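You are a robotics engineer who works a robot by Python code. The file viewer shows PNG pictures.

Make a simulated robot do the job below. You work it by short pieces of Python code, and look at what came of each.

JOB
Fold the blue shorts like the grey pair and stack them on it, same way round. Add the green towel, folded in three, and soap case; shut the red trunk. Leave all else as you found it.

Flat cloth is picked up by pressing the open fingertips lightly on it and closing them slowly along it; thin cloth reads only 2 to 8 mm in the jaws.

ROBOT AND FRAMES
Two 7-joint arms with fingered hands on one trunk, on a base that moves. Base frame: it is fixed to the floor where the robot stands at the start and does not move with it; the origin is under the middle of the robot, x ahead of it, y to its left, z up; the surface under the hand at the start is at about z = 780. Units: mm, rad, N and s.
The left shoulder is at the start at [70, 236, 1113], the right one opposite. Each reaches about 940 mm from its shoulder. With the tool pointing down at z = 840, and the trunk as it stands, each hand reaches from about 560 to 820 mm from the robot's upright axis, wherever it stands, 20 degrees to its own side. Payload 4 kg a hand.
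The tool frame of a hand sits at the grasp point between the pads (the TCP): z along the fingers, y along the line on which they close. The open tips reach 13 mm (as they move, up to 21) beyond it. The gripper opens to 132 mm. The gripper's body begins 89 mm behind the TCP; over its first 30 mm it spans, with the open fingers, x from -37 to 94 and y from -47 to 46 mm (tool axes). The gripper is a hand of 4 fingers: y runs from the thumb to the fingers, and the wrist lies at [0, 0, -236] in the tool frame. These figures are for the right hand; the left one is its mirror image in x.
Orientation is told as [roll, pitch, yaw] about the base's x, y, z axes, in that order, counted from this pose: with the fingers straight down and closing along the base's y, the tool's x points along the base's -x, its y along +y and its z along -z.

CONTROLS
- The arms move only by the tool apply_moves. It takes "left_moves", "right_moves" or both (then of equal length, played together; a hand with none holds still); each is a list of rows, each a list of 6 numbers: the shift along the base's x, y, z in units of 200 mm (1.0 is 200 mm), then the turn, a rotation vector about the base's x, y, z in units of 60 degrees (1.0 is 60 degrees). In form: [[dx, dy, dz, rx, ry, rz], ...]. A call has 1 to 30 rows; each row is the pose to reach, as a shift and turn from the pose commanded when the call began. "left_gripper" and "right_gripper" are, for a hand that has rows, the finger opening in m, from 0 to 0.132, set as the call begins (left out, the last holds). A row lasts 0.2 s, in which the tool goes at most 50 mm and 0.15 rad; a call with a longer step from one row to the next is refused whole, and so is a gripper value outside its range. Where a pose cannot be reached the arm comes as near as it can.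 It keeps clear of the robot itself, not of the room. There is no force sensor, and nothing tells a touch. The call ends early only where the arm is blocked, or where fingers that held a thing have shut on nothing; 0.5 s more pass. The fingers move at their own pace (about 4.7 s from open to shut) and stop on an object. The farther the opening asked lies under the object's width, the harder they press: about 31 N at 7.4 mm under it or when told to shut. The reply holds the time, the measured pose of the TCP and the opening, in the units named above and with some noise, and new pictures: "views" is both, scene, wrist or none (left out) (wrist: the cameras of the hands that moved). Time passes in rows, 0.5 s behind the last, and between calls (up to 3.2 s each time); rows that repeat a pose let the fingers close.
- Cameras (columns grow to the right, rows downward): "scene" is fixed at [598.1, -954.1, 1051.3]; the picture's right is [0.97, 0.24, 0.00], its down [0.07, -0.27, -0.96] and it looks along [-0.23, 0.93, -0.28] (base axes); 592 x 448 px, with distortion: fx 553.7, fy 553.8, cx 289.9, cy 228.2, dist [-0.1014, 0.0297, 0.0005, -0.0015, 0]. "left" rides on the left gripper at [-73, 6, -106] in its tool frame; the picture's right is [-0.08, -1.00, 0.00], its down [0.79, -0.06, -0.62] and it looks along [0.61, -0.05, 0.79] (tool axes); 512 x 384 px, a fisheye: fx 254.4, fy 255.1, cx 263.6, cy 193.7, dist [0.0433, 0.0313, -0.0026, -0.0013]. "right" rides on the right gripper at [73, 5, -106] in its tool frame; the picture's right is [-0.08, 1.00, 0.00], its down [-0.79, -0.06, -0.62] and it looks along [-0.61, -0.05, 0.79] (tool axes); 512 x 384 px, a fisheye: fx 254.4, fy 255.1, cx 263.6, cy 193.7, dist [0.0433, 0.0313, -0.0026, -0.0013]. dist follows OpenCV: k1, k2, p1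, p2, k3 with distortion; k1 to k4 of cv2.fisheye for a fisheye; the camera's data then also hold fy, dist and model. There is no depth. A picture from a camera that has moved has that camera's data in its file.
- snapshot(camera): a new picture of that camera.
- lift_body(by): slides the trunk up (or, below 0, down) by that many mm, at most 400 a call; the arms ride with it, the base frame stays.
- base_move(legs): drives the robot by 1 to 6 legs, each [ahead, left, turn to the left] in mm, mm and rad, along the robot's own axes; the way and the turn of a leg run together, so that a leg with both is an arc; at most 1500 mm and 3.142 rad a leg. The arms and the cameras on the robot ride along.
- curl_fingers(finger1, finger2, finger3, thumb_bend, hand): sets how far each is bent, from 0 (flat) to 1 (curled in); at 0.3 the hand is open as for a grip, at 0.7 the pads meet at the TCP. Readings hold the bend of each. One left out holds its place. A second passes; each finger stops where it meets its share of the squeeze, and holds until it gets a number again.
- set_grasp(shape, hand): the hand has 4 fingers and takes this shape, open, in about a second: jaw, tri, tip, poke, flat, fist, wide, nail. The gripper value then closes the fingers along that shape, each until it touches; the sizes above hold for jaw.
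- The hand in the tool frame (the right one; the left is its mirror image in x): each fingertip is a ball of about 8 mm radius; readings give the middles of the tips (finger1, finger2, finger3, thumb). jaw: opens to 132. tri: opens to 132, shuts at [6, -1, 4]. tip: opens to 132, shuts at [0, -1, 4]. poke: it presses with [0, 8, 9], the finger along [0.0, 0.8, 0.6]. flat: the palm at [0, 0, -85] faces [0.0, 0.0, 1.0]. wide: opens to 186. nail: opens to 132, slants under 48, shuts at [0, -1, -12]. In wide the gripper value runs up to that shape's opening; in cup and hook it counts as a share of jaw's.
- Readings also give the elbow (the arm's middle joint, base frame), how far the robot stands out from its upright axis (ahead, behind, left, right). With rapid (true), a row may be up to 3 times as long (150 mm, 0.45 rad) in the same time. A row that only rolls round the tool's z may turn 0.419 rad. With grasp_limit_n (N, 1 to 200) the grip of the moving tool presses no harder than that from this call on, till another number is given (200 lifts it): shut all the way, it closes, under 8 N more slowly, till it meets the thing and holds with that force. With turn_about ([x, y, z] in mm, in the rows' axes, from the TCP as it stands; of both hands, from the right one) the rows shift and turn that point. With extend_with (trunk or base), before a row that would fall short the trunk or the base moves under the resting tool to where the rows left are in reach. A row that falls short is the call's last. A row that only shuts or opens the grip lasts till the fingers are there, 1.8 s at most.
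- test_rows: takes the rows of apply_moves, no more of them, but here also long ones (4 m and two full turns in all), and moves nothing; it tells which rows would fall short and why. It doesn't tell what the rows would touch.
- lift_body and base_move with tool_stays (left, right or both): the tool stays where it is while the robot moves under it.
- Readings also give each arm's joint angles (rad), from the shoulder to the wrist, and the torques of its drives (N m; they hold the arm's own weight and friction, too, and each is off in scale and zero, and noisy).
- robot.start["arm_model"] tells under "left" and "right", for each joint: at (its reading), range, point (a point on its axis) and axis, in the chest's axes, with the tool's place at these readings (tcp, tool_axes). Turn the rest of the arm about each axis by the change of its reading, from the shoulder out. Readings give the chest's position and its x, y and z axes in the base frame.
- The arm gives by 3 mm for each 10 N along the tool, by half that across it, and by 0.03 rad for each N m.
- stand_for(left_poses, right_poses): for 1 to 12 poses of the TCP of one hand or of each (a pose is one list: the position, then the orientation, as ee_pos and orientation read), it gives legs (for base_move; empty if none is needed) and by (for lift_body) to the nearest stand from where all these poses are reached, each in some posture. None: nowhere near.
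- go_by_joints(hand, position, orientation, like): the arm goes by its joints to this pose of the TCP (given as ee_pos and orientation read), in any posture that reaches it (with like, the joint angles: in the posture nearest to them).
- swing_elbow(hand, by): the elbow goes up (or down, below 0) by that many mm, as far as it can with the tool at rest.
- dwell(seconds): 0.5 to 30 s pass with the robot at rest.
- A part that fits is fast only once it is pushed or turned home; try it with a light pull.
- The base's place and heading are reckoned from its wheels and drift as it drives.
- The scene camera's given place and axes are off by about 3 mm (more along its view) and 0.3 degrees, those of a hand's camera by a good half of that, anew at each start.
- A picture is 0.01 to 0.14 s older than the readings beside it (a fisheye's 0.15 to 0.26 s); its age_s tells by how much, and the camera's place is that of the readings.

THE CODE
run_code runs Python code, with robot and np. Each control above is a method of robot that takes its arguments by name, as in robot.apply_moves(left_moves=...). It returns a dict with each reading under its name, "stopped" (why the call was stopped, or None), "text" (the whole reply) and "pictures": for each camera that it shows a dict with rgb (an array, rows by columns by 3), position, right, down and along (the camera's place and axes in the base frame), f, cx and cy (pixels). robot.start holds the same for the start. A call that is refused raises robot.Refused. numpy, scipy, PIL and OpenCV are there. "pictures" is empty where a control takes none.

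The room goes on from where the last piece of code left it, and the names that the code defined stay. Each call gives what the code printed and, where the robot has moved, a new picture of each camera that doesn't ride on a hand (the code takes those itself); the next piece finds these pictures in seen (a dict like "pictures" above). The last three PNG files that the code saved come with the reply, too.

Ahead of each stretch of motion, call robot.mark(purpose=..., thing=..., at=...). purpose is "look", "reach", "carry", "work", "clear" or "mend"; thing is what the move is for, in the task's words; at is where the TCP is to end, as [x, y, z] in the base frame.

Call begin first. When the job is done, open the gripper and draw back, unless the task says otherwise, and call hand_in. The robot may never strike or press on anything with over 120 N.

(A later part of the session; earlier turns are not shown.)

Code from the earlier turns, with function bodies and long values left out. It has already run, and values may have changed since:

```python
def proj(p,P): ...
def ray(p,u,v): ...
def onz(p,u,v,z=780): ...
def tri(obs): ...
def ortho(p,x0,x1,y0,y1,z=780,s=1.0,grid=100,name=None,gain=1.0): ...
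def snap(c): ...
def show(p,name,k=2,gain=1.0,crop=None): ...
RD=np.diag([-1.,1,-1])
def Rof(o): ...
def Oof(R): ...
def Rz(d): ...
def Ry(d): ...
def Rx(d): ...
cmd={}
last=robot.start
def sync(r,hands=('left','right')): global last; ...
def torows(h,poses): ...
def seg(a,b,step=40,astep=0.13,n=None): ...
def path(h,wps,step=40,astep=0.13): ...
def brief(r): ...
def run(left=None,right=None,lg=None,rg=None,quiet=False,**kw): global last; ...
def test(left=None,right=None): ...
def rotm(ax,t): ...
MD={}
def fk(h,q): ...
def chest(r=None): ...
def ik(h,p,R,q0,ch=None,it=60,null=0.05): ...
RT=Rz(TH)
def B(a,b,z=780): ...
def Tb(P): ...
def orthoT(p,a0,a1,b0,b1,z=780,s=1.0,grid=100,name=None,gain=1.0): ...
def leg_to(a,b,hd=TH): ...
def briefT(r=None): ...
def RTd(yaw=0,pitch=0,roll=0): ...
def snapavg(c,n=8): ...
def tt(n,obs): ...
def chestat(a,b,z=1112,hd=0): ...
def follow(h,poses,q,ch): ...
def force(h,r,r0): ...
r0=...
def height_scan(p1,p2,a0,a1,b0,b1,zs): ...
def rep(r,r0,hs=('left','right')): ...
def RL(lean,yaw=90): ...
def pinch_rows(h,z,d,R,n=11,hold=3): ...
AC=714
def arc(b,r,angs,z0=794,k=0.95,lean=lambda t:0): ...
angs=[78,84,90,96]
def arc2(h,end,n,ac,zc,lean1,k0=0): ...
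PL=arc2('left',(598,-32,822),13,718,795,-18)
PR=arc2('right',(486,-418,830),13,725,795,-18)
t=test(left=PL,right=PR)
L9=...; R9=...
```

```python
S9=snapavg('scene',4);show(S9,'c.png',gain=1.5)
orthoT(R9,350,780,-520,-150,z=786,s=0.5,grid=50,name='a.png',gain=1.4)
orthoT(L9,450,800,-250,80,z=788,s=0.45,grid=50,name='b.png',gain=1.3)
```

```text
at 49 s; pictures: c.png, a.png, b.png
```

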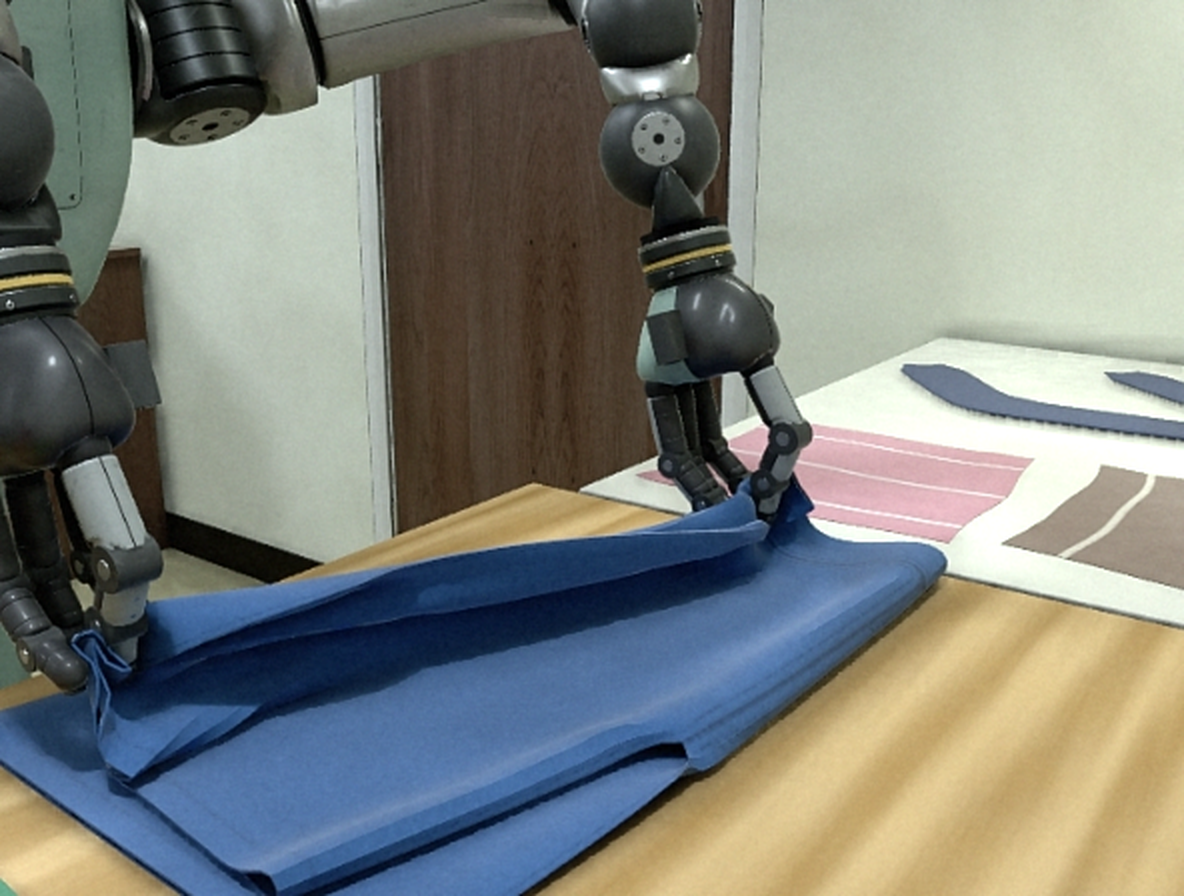

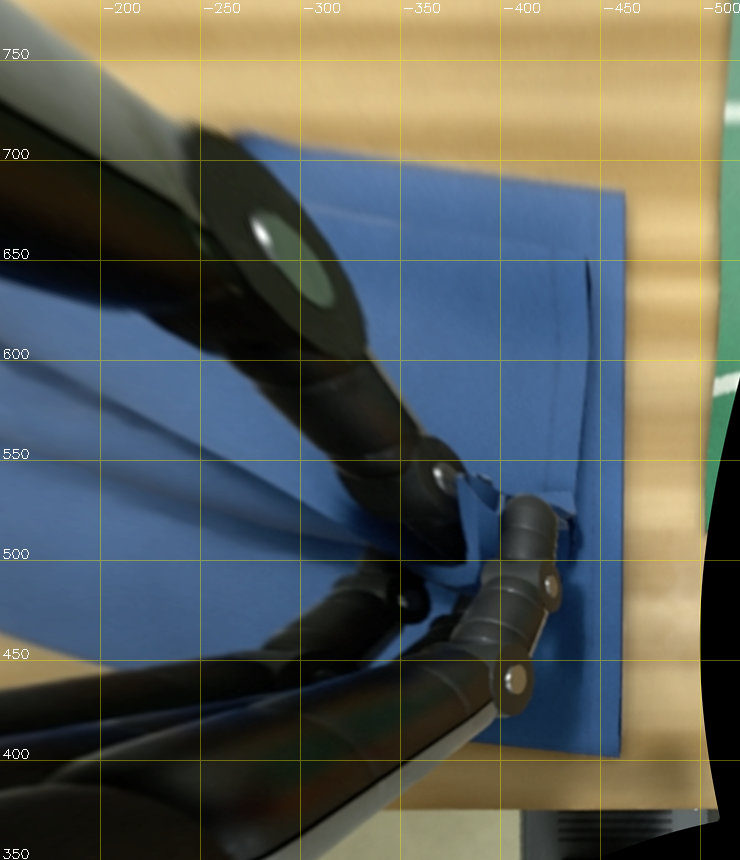

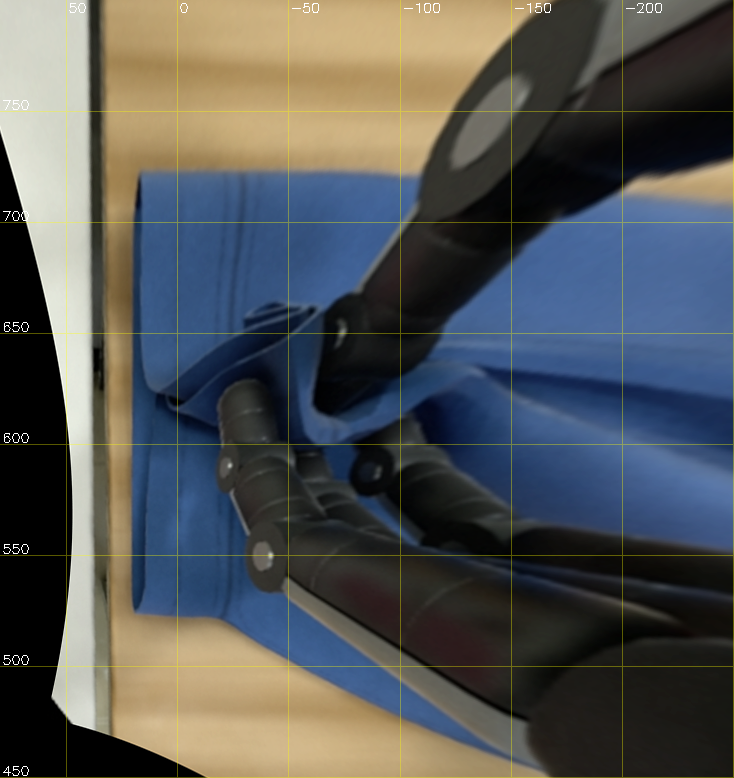

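```python
def poly(h,pts,n):
    # smooth path through (a,b,z,R) waypoints with n rows in all, by given row counts
    out=[];a=cmd[h]
    for (p,R),k in zip(pts,n):
        b=(B(*p),R);out+=seg(a,b,n=k);a=b
    return out
n=[4,3,5,4]
PL=poly('left',[((640,-32,880),RL(-12)),((695,-32,915),RL(-8)),((648,-32,872),RL(-16)),((603,-32,820),RL(-25))],n)
PR=poly('right',[((580,-420,950),RL(-12)),((690,-423,1010),RL(-8)),((595,-427,925),RL(-16)),((515,-430,825),RL(-25))],n)
print([round(np.linalg.norm(a[0]-b[0])) for a,b in zip(PL,PR)])
t=test(left=PL,right=PR)
if 'every row' in t['text']:
    robot.mark(purpose='mend',thing='blue shorts',at=list(PR[-1][0]))
    r=run(left=PL,right=PR)
    R9=snapavg('right',3);L9=snapavg('left',3);S9=snapavg('scene',4);show(S9,'c.png',gain=1.5)
    orthoT(R9,350,780,-520,-150,z=786,s=0.5,grid=50,name='a.png',gain=1.4)
    orthoT(L9,450,800,-250,80,z=788,s=0.45,grid=50,name='b.png',gain=1.3)
```

```text
[400, 398, 398, 399, 399, 400, 402, 402, 401, 401, 401, 402, 403, 404, 405, 408]
every row is in reach
left fingertips at the last pose, as now bent (base frame): [[557.0, -242.0, 821.0], [539.0, -259.0, 811.0], [539.0, -284.0, 818.0], [553.0, -265.0, 821.0]]
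right fingertips at the last pose, as now bent (base frame): [[309.0, -619.0, 830.0], [304.0, -592.0, 813.0], [323.0, -575.0, 824.0], [315.0, -596.0, 826.0]]
t 52.4 stopped None base [-88.5, -317.0, -0.387] chest z 1114.5
  left [543.9, -262.3, 819.3] [-24.7  -0.1  67.2] w 0.0 q [ 2.01  0.98 -2.15  2.05 -1.04 -0.26 -0.57] elb [ 355.   51. 1191.]
  right [312.3, -593.7, 825.9] [-25.    0.   67.8] w 0.0 q [ 2.13  0.36 -2.18  2.29 -1.05 -0.28  0.26] elb [ 119. -763. 1276.]
at 53 s; pictures: scene, c.png, a.png, b.png
```

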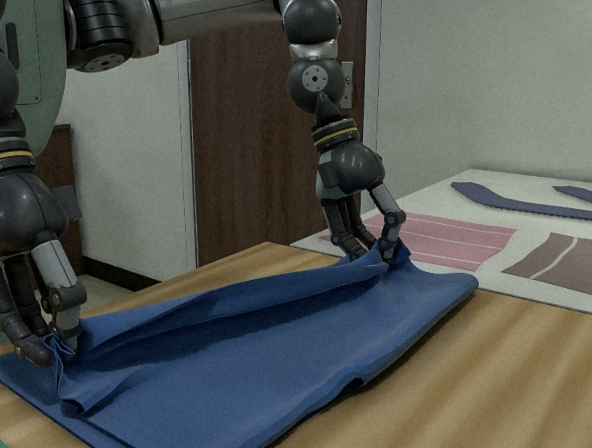

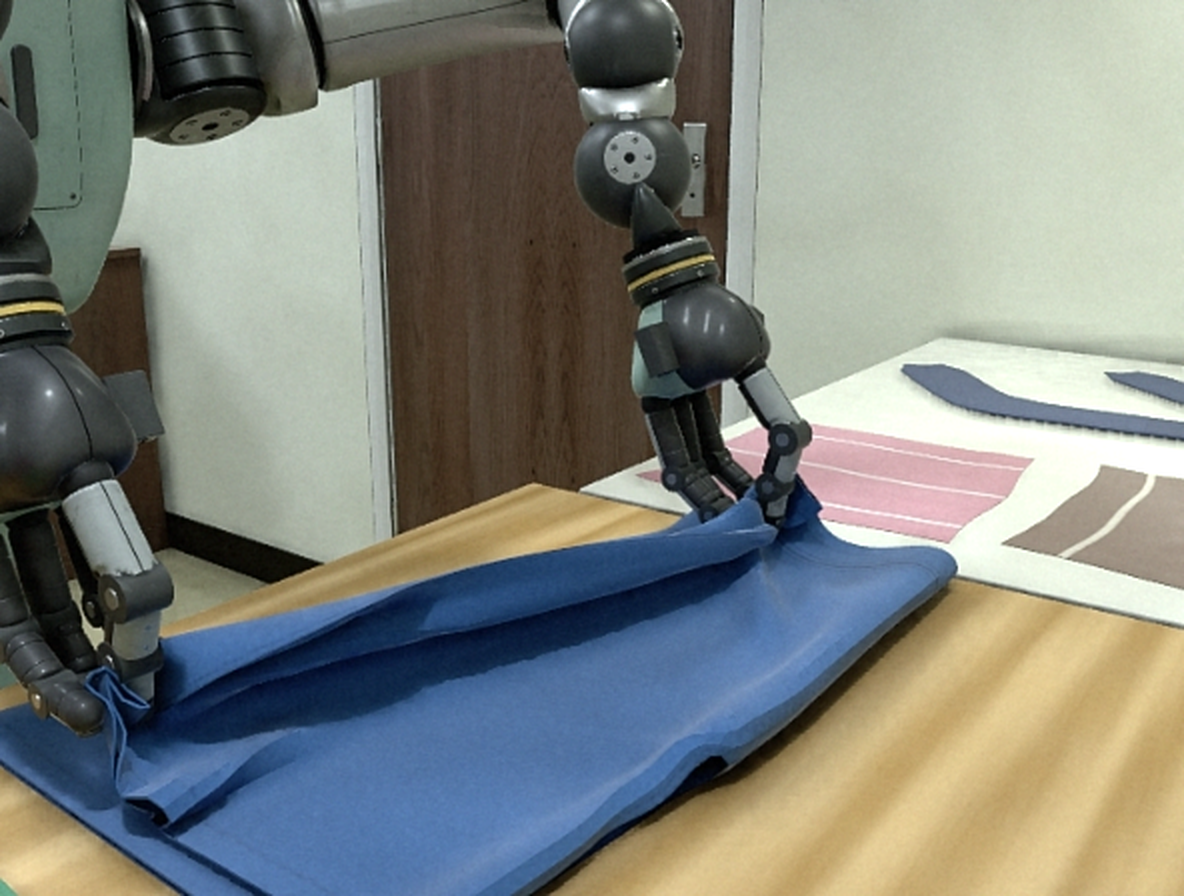

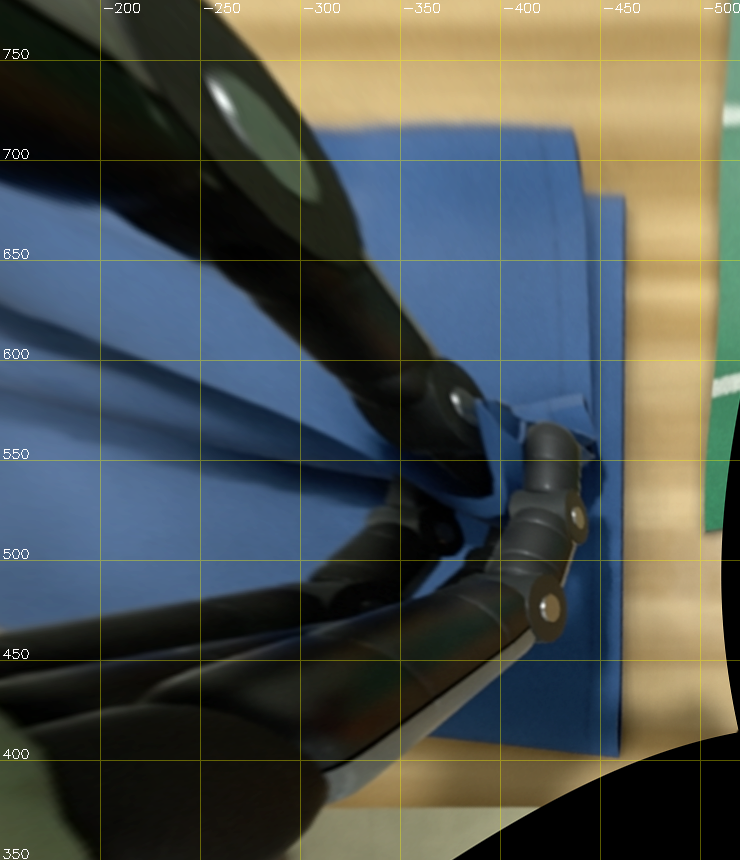

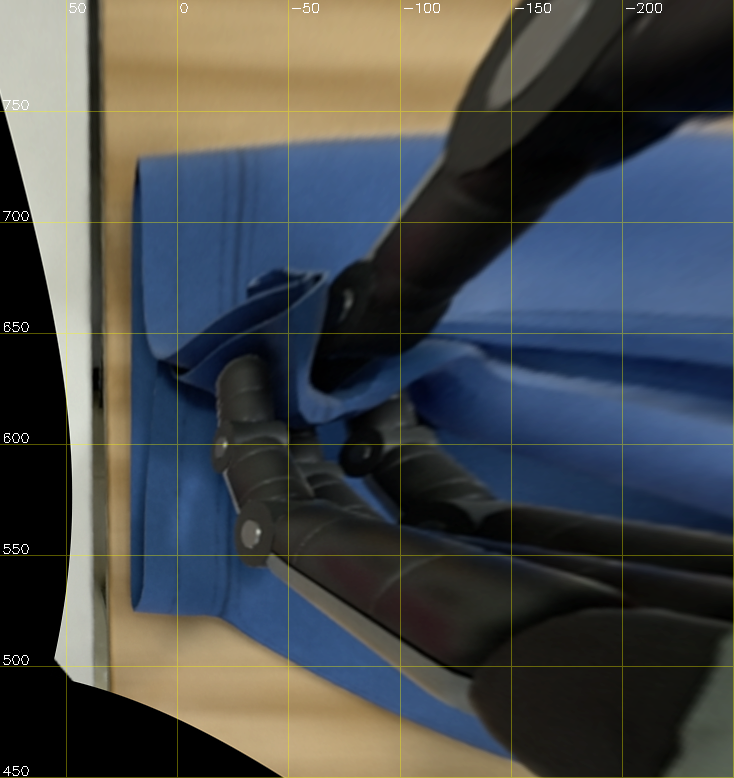

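```python
PL=poly('left',[((594,-33,817),RL(-28))],[5])
PR=poly('right',[((480,-432,822),RL(-28))],[5])
robot.mark(purpose='work',thing='blue shorts',at=list(PR[-1][0]))
r=run(left=PL,right=PR)
R9=snapavg('right',3);L9=snapavg('left',3);S9=snapavg('scene',4);show(S9,'c.png',gain=1.5)
orthoT(R9,350,780,-520,-150,z=786,s=0.5,grid=50,name='a.png',gain=1.4)
orthoT(L9,450,800,-250,80,z=788,s=0.45,grid=50,name='b.png',gain=1.3)
```

```text
t 54.1 stopped None base [-88.5, -317.0, -0.387] chest z 1114.4
  left [534.0, -260.7, 816.7] [-27.9  -0.1  66.8] w 0.0 q [ 2.    1.02 -2.16  2.13 -1.01 -0.35 -0.57] elb [ 350.   62. 1184.]
  right [280.3, -581.8, 823.3] [-28.1   0.3  67.7] w 0.0 q [ 2.14  0.28 -2.18  2.42 -1.1  -0.38  0.45] elb [ 132. -741. 1283.]
at 54 s; pictures: scene, c.png, a.png, b.png
```

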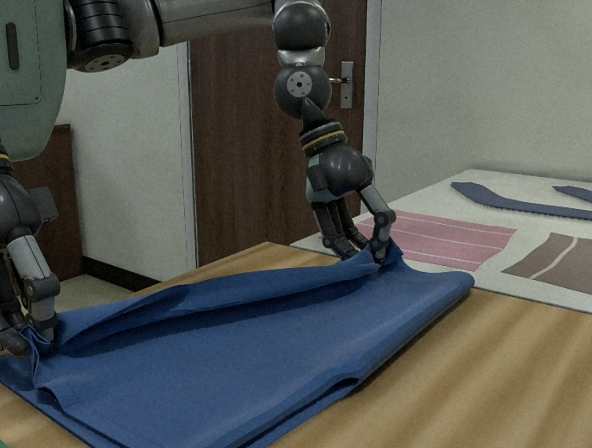

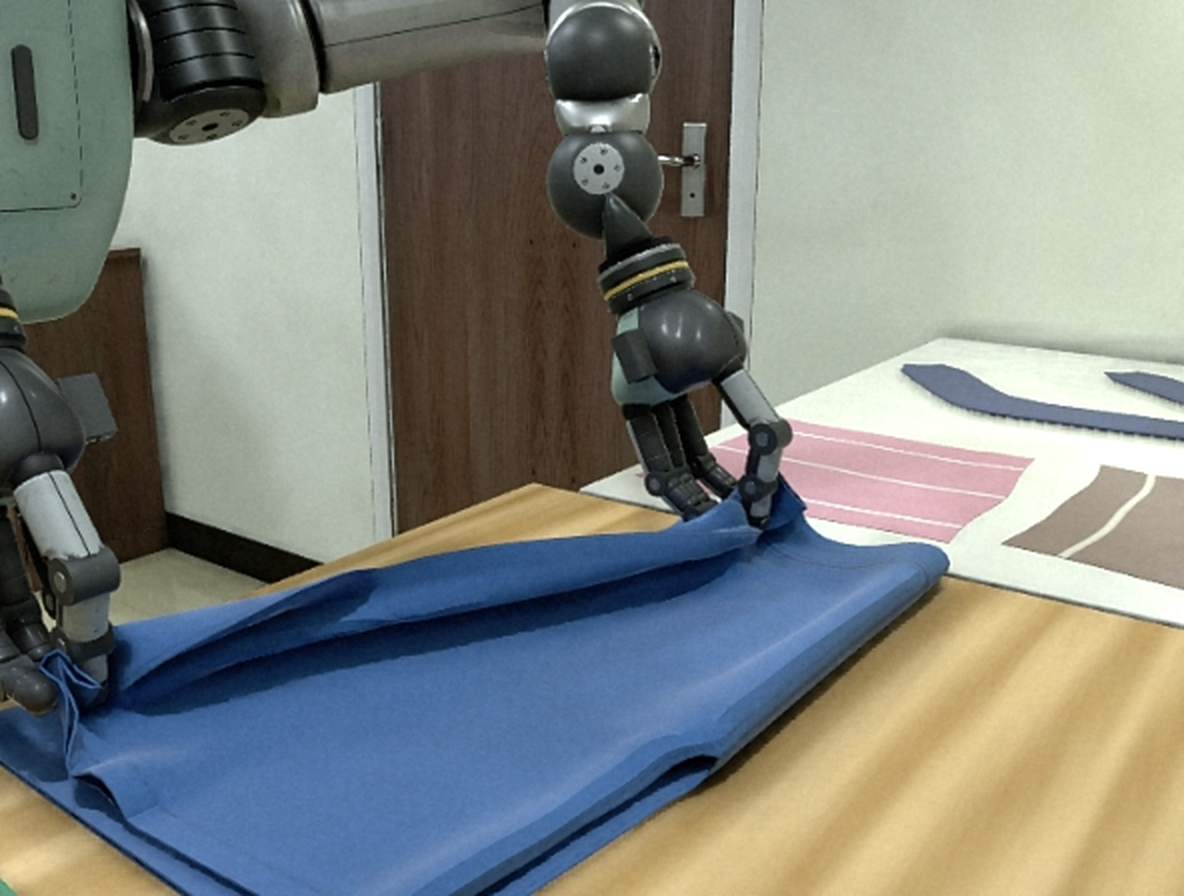

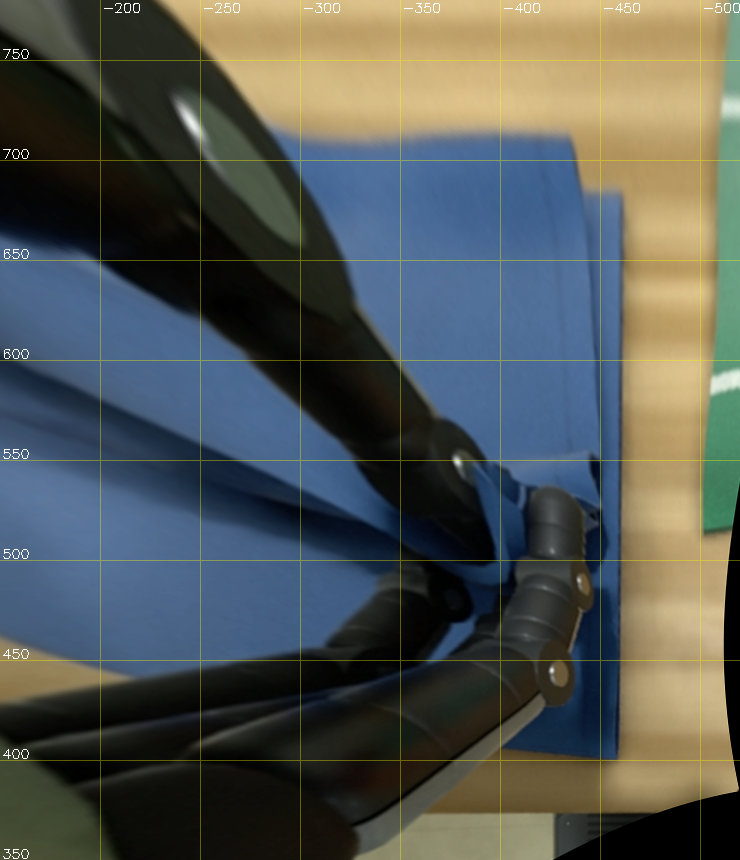

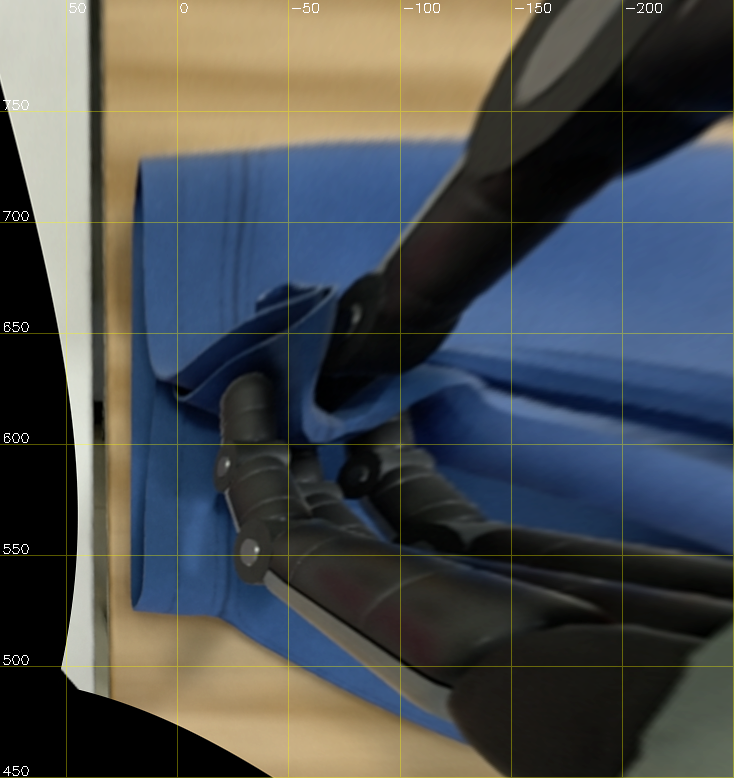

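```python
PL=poly('left',[((590,-33,817),RL(-28))],[3])
PR=poly('right',[((462,-434,822),RL(-22))],[3])
r=run(left=PL,right=PR,quiet=True)
R9=snapavg('right',3)
orthoT(R9,350,780,-520,-150,z=790,s=0.5,grid=50,name='b.png',gain=1.4)
PL=poly('left',[((588,-33,824),RL(-28)),((575,-33,850),RL(-24)),((540,-33,930),RL(-8))],[4,3,4])
PR=poly('right',[((460,-434,828),RL(-22)),((452,-434,855),RL(-16)),((430,-434,935),RL(0))],[4,3,4])
t=test(left=PL,right=PR)
if 'every row' in t['text']:
    robot.mark(purpose='clear',thing='blue shorts',at=list(PR[-1][0]))
    r=run(left=PL,right=PR,lg=70,rg=70)
    S9=snapavg('scene',4);show(S9,'c.png',gain=1.5)
    R9=snapavg('right',3);L9=snapavg('left',3);show(R9,'a.png',gain=1.4)
```

```text
every row is in reach
left fingertips at the last pose, as now bent (base frame): [[499.0, -219.0, 930.0], [478.0, -235.0, 923.0], [478.0, -260.0, 926.0], [494.0, -241.0, 929.0]]
right fingertips at the last pose, as now bent (base frame): [[230.0, -590.0, 936.0], [219.0, -561.0, 927.0], [242.0, -545.0, 932.0], [234.0, -567.0, 935.0]]
t 58.1 stopped None base [-88.6, -317.0, -0.387] chest z 1114.3
  left [485.2, -238.2, 929.9] [-8.2  0.  67.6] w 70.2 q [ 2.33  0.9  -2.14  2.03 -1.34  0.29 -0.52] elb [ 330.   43. 1263.]
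  right [229.4, -565.4, 935.5] [-0.1 -0.3 67.4] w 70.2 q [ 2.37  0.51 -2.    2.27 -1.11  0.52  0.17] elb [  44. -782. 1333.]
at 58 s; pictures: scene, b.png, c.png, a.png
```

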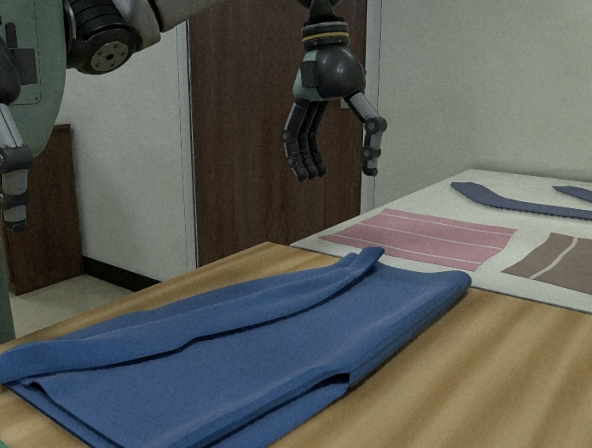

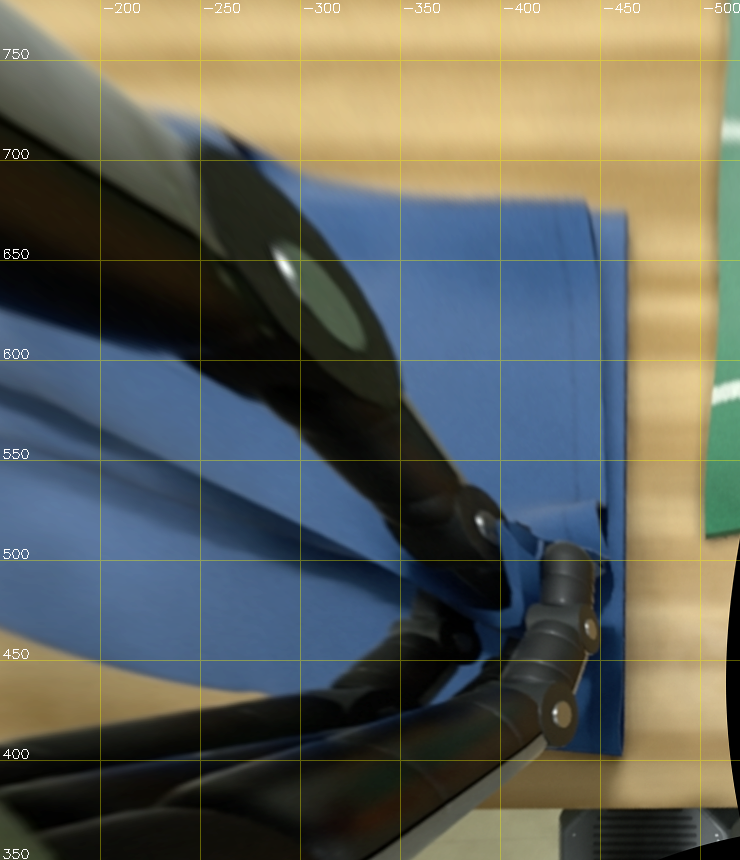

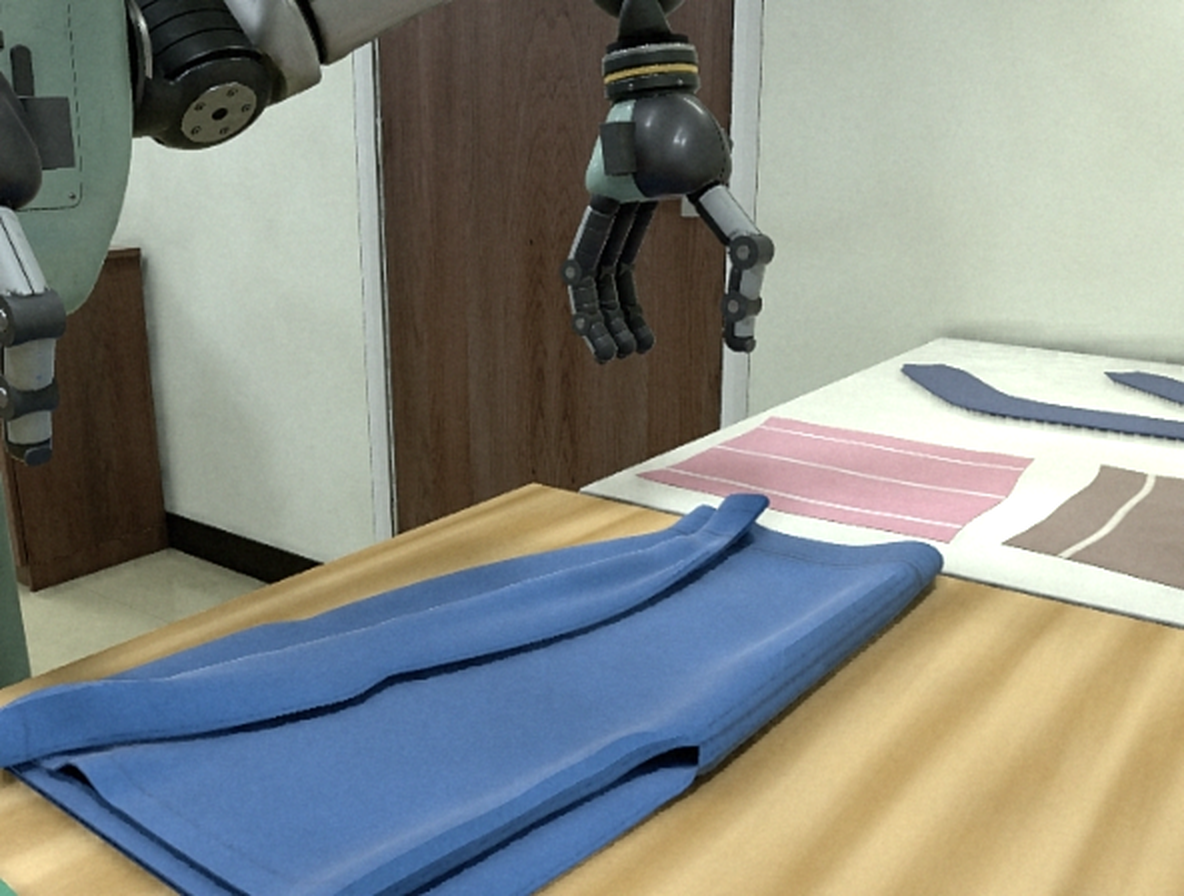

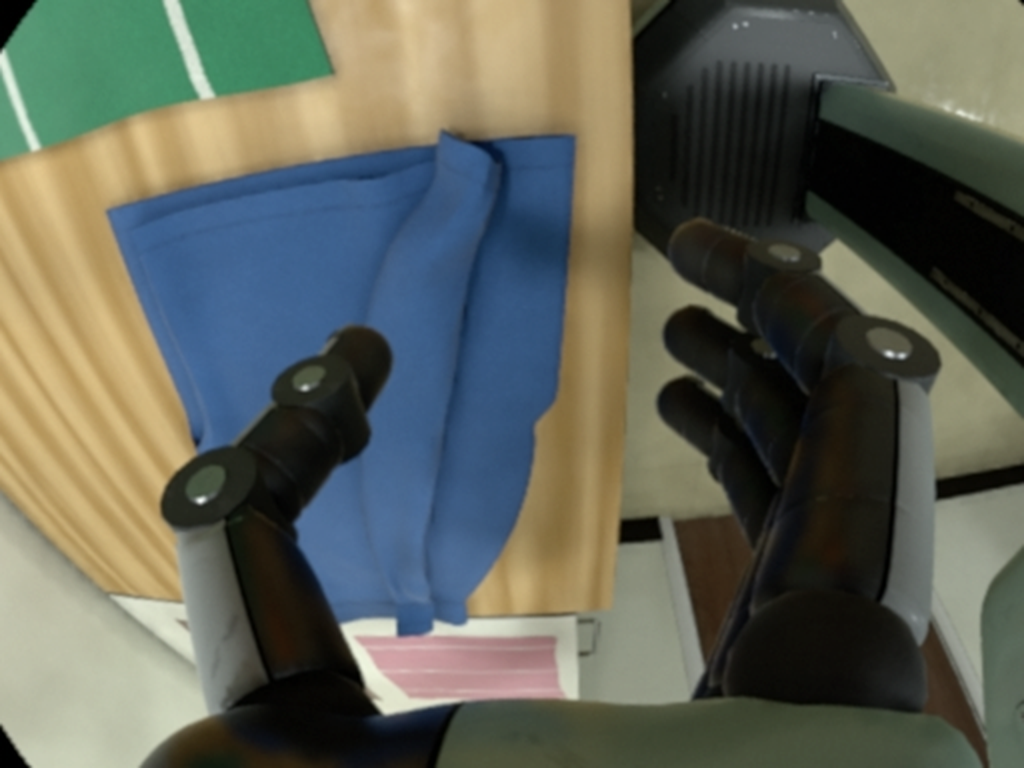

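```python
orthoT(R9,350,780,-520,80,z=795,s=0.6,grid=50,name='a.png',gain=1.5)
orthoT(L9,350,780,-520,80,z=795,s=0.6,grid=50,name='b.png',gain=1.4)
show(L9,'c.png',gain=1.4)
```

```text
at 58 s; pictures: a.png, b.png, c.png
```

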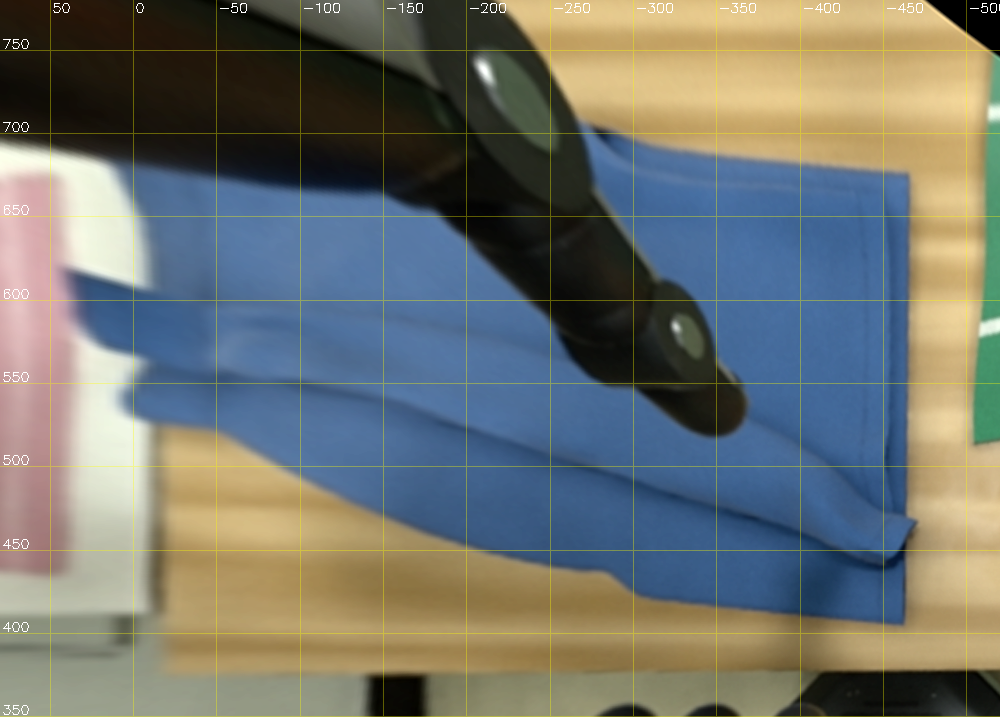

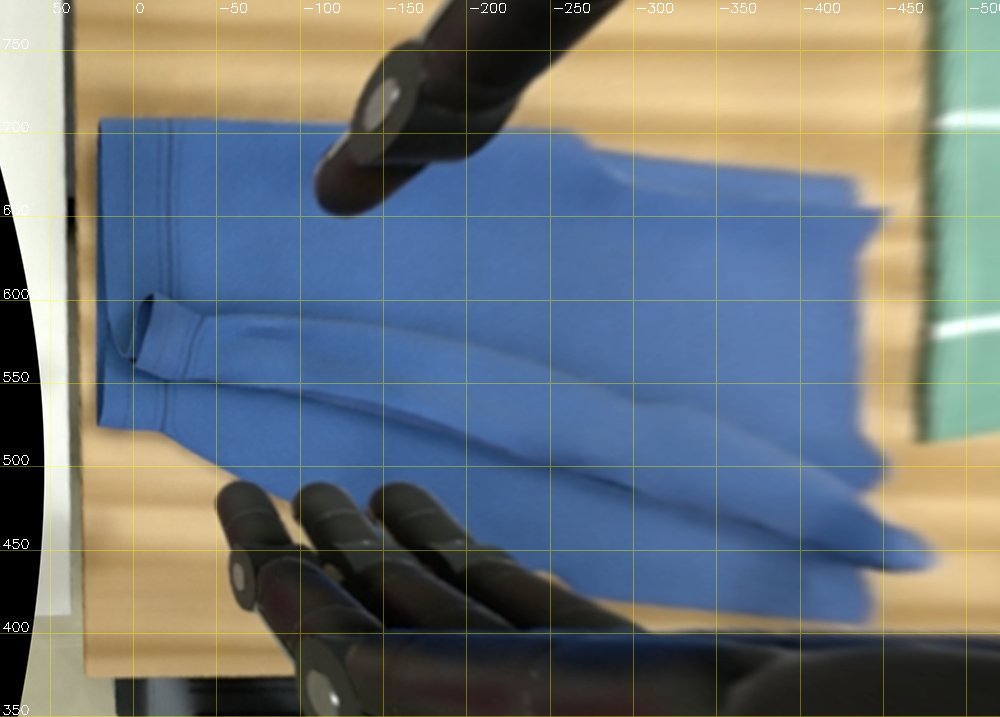

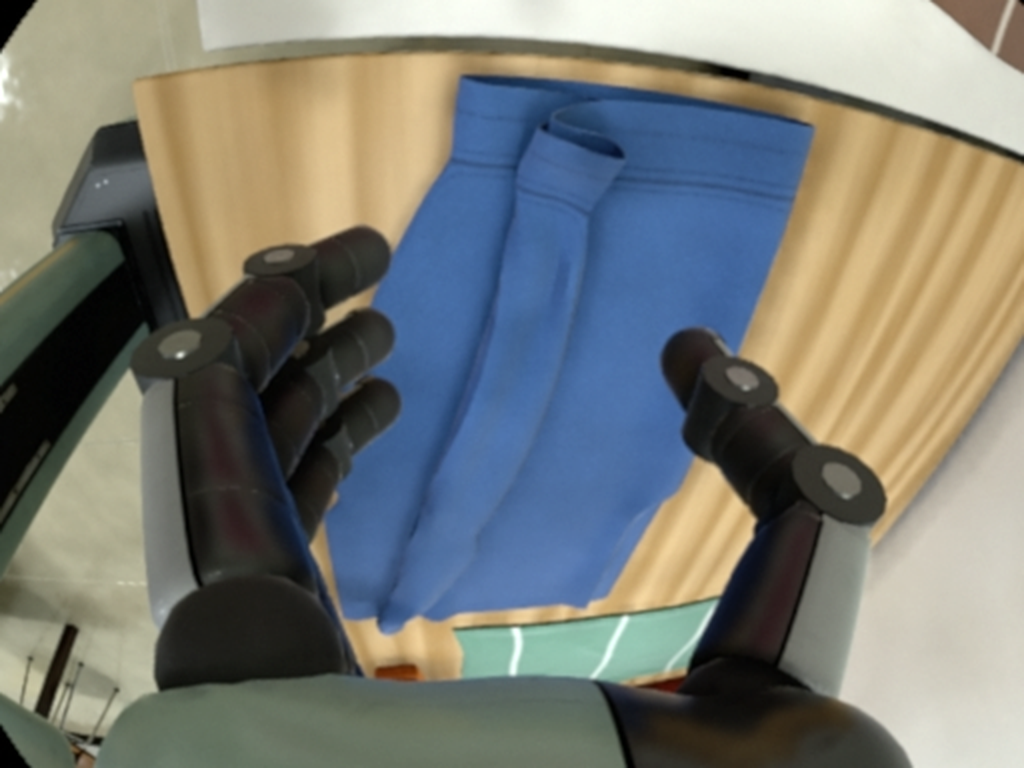

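```python
PL=path('left',[(B(630,-215,850),RL(-10),35),(B(632,-220,815),RL(-10),12)])
t=test(left=PL)
if 'every row' in t['text']:
    robot.mark(purpose='mend',thing='blue shorts',at=list(PL[-1][0]))
    r=run(left=PL);rep(r,r,['left'])
    S9=snapavg('scene',4);show(S9,'c.png',k=4,gain=1.6,crop=(150,220,400,400))
    show(snapavg('left',3),'a.png',gain=1.4)
```

```text
every row is in reach
left fingertips at the last pose, as now bent (base frame): [[469.0, -409.0, 802.0], [460.0, -430.0, 802.0], [451.0, -451.0, 802.0], [540.0, -463.0, 819.0]]
t 61.1 stopped None base [-88.6, -317.0, -0.387] chest z 1113.6
  left [498.7, -445.6, 814.9] [-10.    0.   67.5] w 70.2 q [ 1.94  0.35 -2.08  1.65 -1.12  0.14 -0.29] elb [ 394. -159. 1219.]
  right [229.0, -566.0, 935.2] [-0.1 -0.3 67.4] w 70.2 q [ 2.37  0.51 -2.    2.27 -1.11  0.52  0.17] elb [  43. -782. 1332.]
left [ 631.6 -219.7  814.9] cmd [ 632. -220.  815.] F [0. 0. 0.] w 70.2 tips [[-23.0, 43.1, 5.1], [0.0, 42.7, 5.0], [23.8, 42.8, 3.9], [0.3, -44.1, 3.6]]
at 61 s; pictures: scene, c.png, a.png
```

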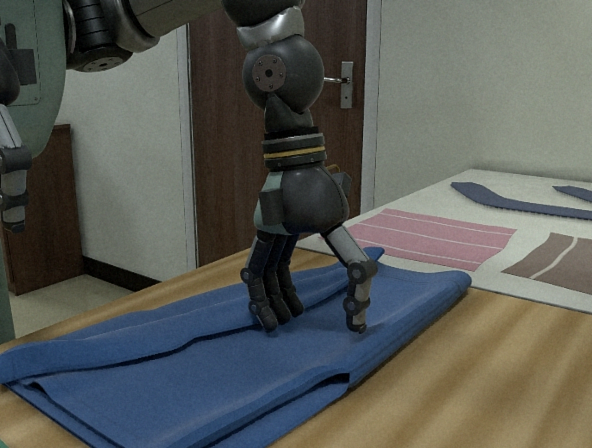

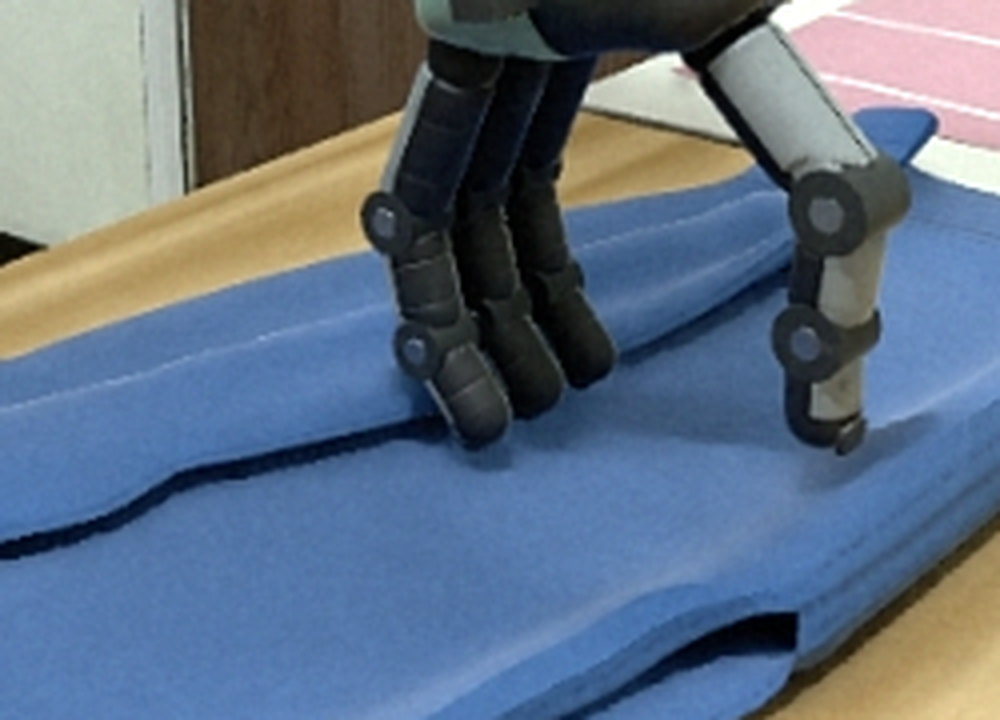

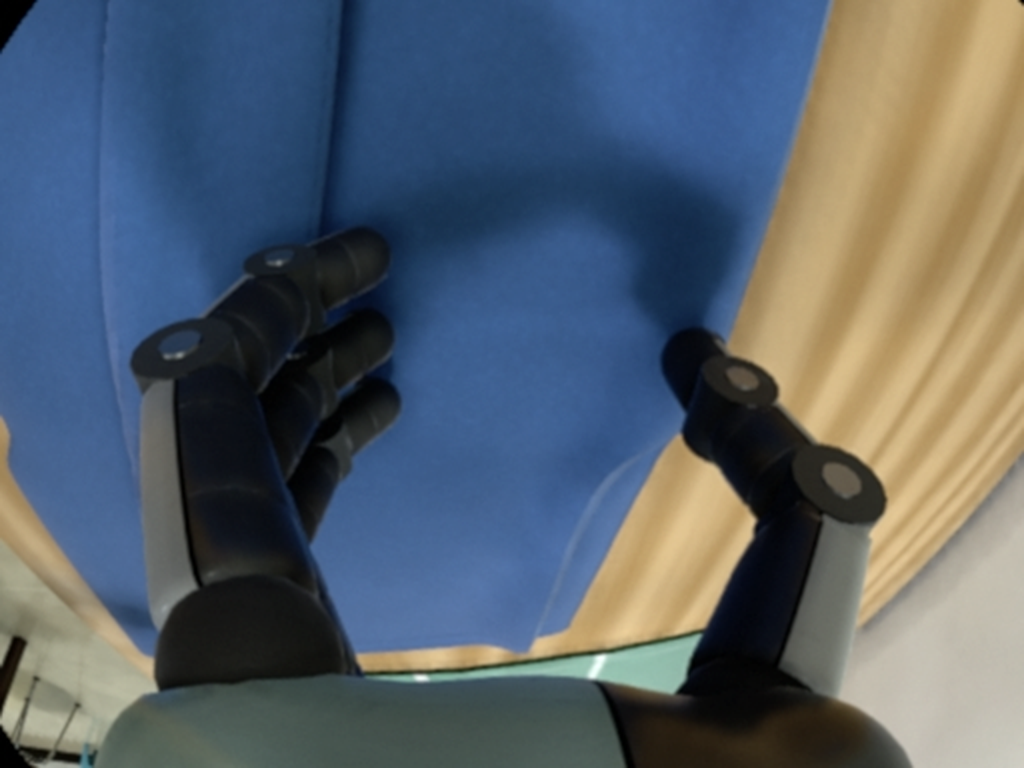

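```python
PL=path('left',[(B(612,-221,813),RL(-10),10),(B(505,-225,813),RL(-10),12),(B(490,-225,830),RL(-8),15)])
t=test(left=PL)
if 'every row' in t['text']:
    robot.mark(purpose='mend',thing='blue shorts',at=list(PL[-1][0]))
    r=run(left=PL)
    S9=snapavg('scene',4);show(S9,'c.png',gain=1.5)
    R9=snapavg('right',3);orthoT(R9,350,780,-520,80,z=788,s=0.6,grid=50,name='a.png',gain=1.5)
```

```text
every row is in reach
left fingertips at the last pose, as now bent (base frame): [[336.0, -359.0, 819.0], [327.0, -380.0, 819.0], [318.0, -401.0, 819.0], [407.0, -413.0, 832.0]]
t 64.4 stopped None base [-88.6, -317.0, -0.387] chest z 1113.1
  left [365.8, -395.2, 829.8] [-8.  -0.2 67.5] w 70.2 q [ 2.02  0.45 -2.    2.16 -1.18  0.08  0.09] elb [ 387. -122. 1243.]
  right [229.0, -566.0, 935.3] [-0.1 -0.3 67.4] w 70.2 q [ 2.37  0.51 -2.    2.27 -1.11  0.52  0.17] elb [  43. -782. 1332.]
at 65 s; pictures: scene, c.png, a.png
```

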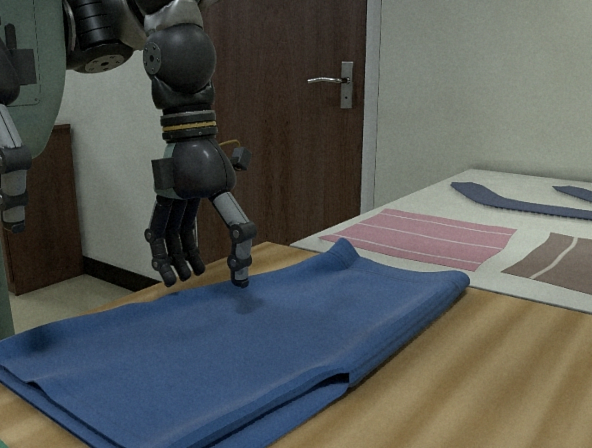

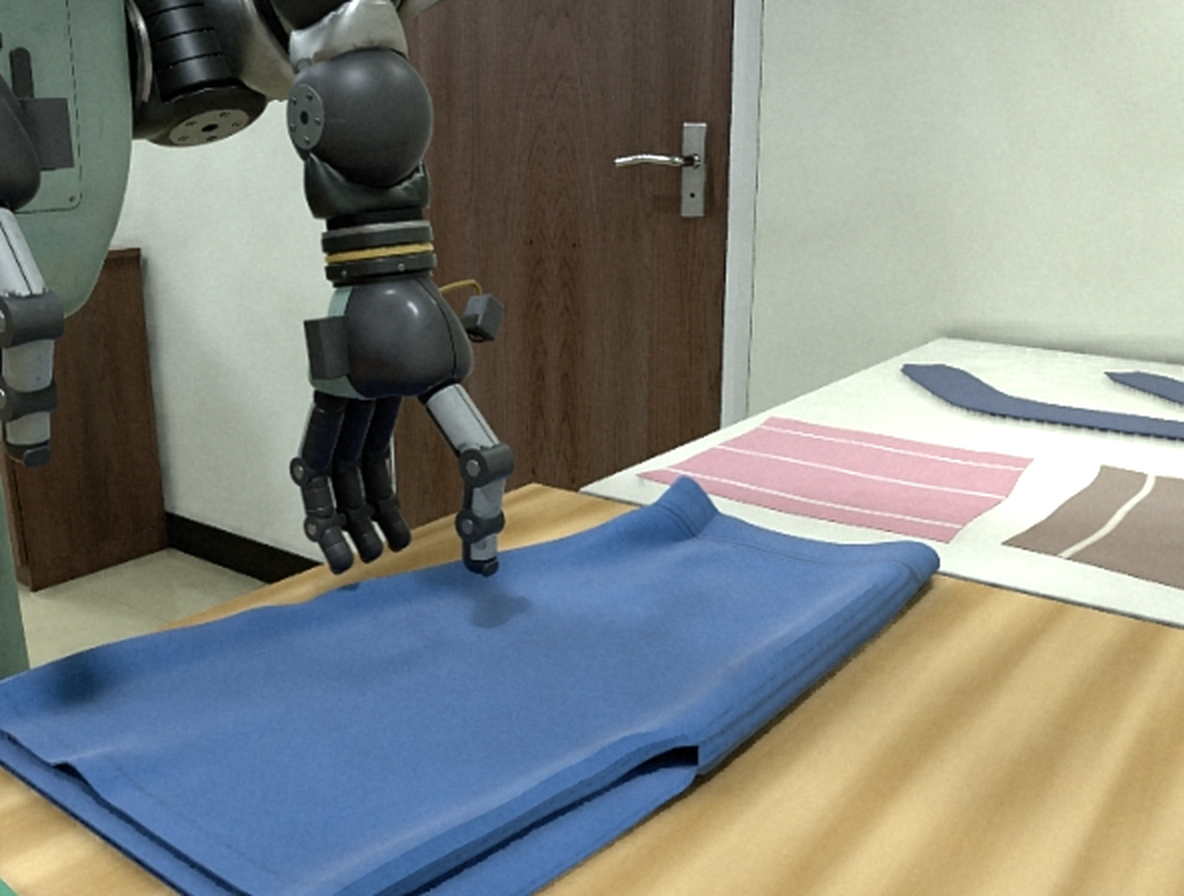

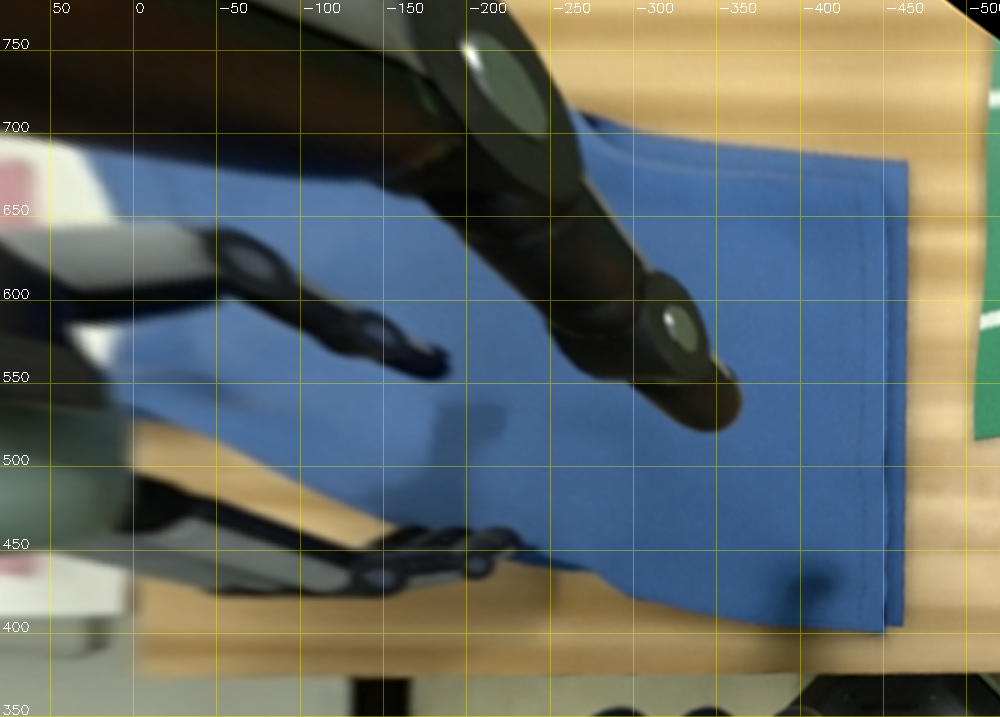

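```python
qL=last['left_joint angles'];qR=last['right_joint angles']
def RB(lean,yaw=0): return RT@Rx(lean)@Rz(yaw)@RD   # lean>0: fingers point to +b
def marg(h,q):
    rg=MD[h]['rg'];return round(float(np.min(np.minimum(q-rg[:,0],rg[:,1]-q))),2)
for (A,Bb,hd) in [(100,-300,0),(110,-330,0),(130,-360,0),(100,-260,-10),(80,-230,-10),(60,-270,0),(130,-330,-10)]:
    ch=chestat(A,Bb,1113,hd);s=f'{A},{Bb},{hd}: '
    for h,p,R in [('left',B(615,-10,797),RB(0)),('left',B(615,-260,1030),RB(0)),('left',B(615,-480,820),RB(15)),('left',B(665,-275,797),RB(0)),('right',B(485,-275,797),RB(0))]:
        q,e,ea,pts=ik(h,p,R,qL if h=='left' else qR,ch,it=150)
        s+=f' | {e:.0f} m{marg(h,q)} q2={q[1]:.2f} q7={q[6]:.1f}'
    print(s)
```

```text
100,-300,0:  | 0 m0.2 q2=0.83 q7=-2.2 | 0 m0.27 q2=0.16 q7=-1.8 | 161 m0.02 q2=-0.38 q7=-1.6 | 0 m0.29 q2=0.12 q7=-1.8 | 0 m0.34 q2=0.09 q7=1.9
110,-330,0:  | 0 m0.18 q2=0.91 q7=-2.2 | 0 m0.26 q2=0.24 q7=-1.8 | 112 m0.02 q2=-0.38 q7=-1.8 | 0 m0.29 q2=0.21 q7=-1.8 | 0 m0.34 q2=0.00 q7=1.9
130,-360,0:  | 0 m0.16 q2=1.01 q7=-2.3 | 0 m0.24 q2=0.35 q7=-1.8 | 42 m0.02 q2=-0.38 q7=-1.7 | 0 m0.29 q2=0.32 q7=-1.8 | 0 m0.31 q2=-0.09 q7=2.0
100,-260,-10:  | 0 m0.15 q2=1.03 q7=-2.1 | 0 m0.24 q2=0.28 q7=-1.6 | 120 m0.02 q2=-0.38 q7=-1.5 | 0 m0.28 q2=0.28 q7=-1.7 | 0 m0.35 q2=0.01 q7=1.7
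80,-230,-10:  | 0 m0.18 q2=0.93 q7=-2.0 | 0 m0.25 q2=0.18 q7=-1.7 | 114 m0.02 q2=-0.38 q7=-1.4 | 0 m0.28 q2=0.17 q7=-1.7 | 0 m0.34 q2=0.09 q7=1.7
60,-270,0:  | 0 m0.23 q2=0.69 q7=-2.2 | 0 m0.27 q2=0.00 q7=-1.9 | 132 m0.02 q2=-0.38 q7=-1.2 | 0 m0.28 q2=-0.03 q7=-2.0 | 0 m0.33 q2=0.18 q7=1.7
130,-330,-10:  | 0 m0.09 q2=1.25 q7=-2.2 | 0 m0.2 q2=0.49 q7=-1.7 | 0 m0.05 q2=-0.35 q7=-1.5 | 0 m0.27 q2=0.50 q7=-1.7 | 0 m0.22 q2=-0.18 q7=1.9
at 65 s; pictures: none, as the robot has not moved
```

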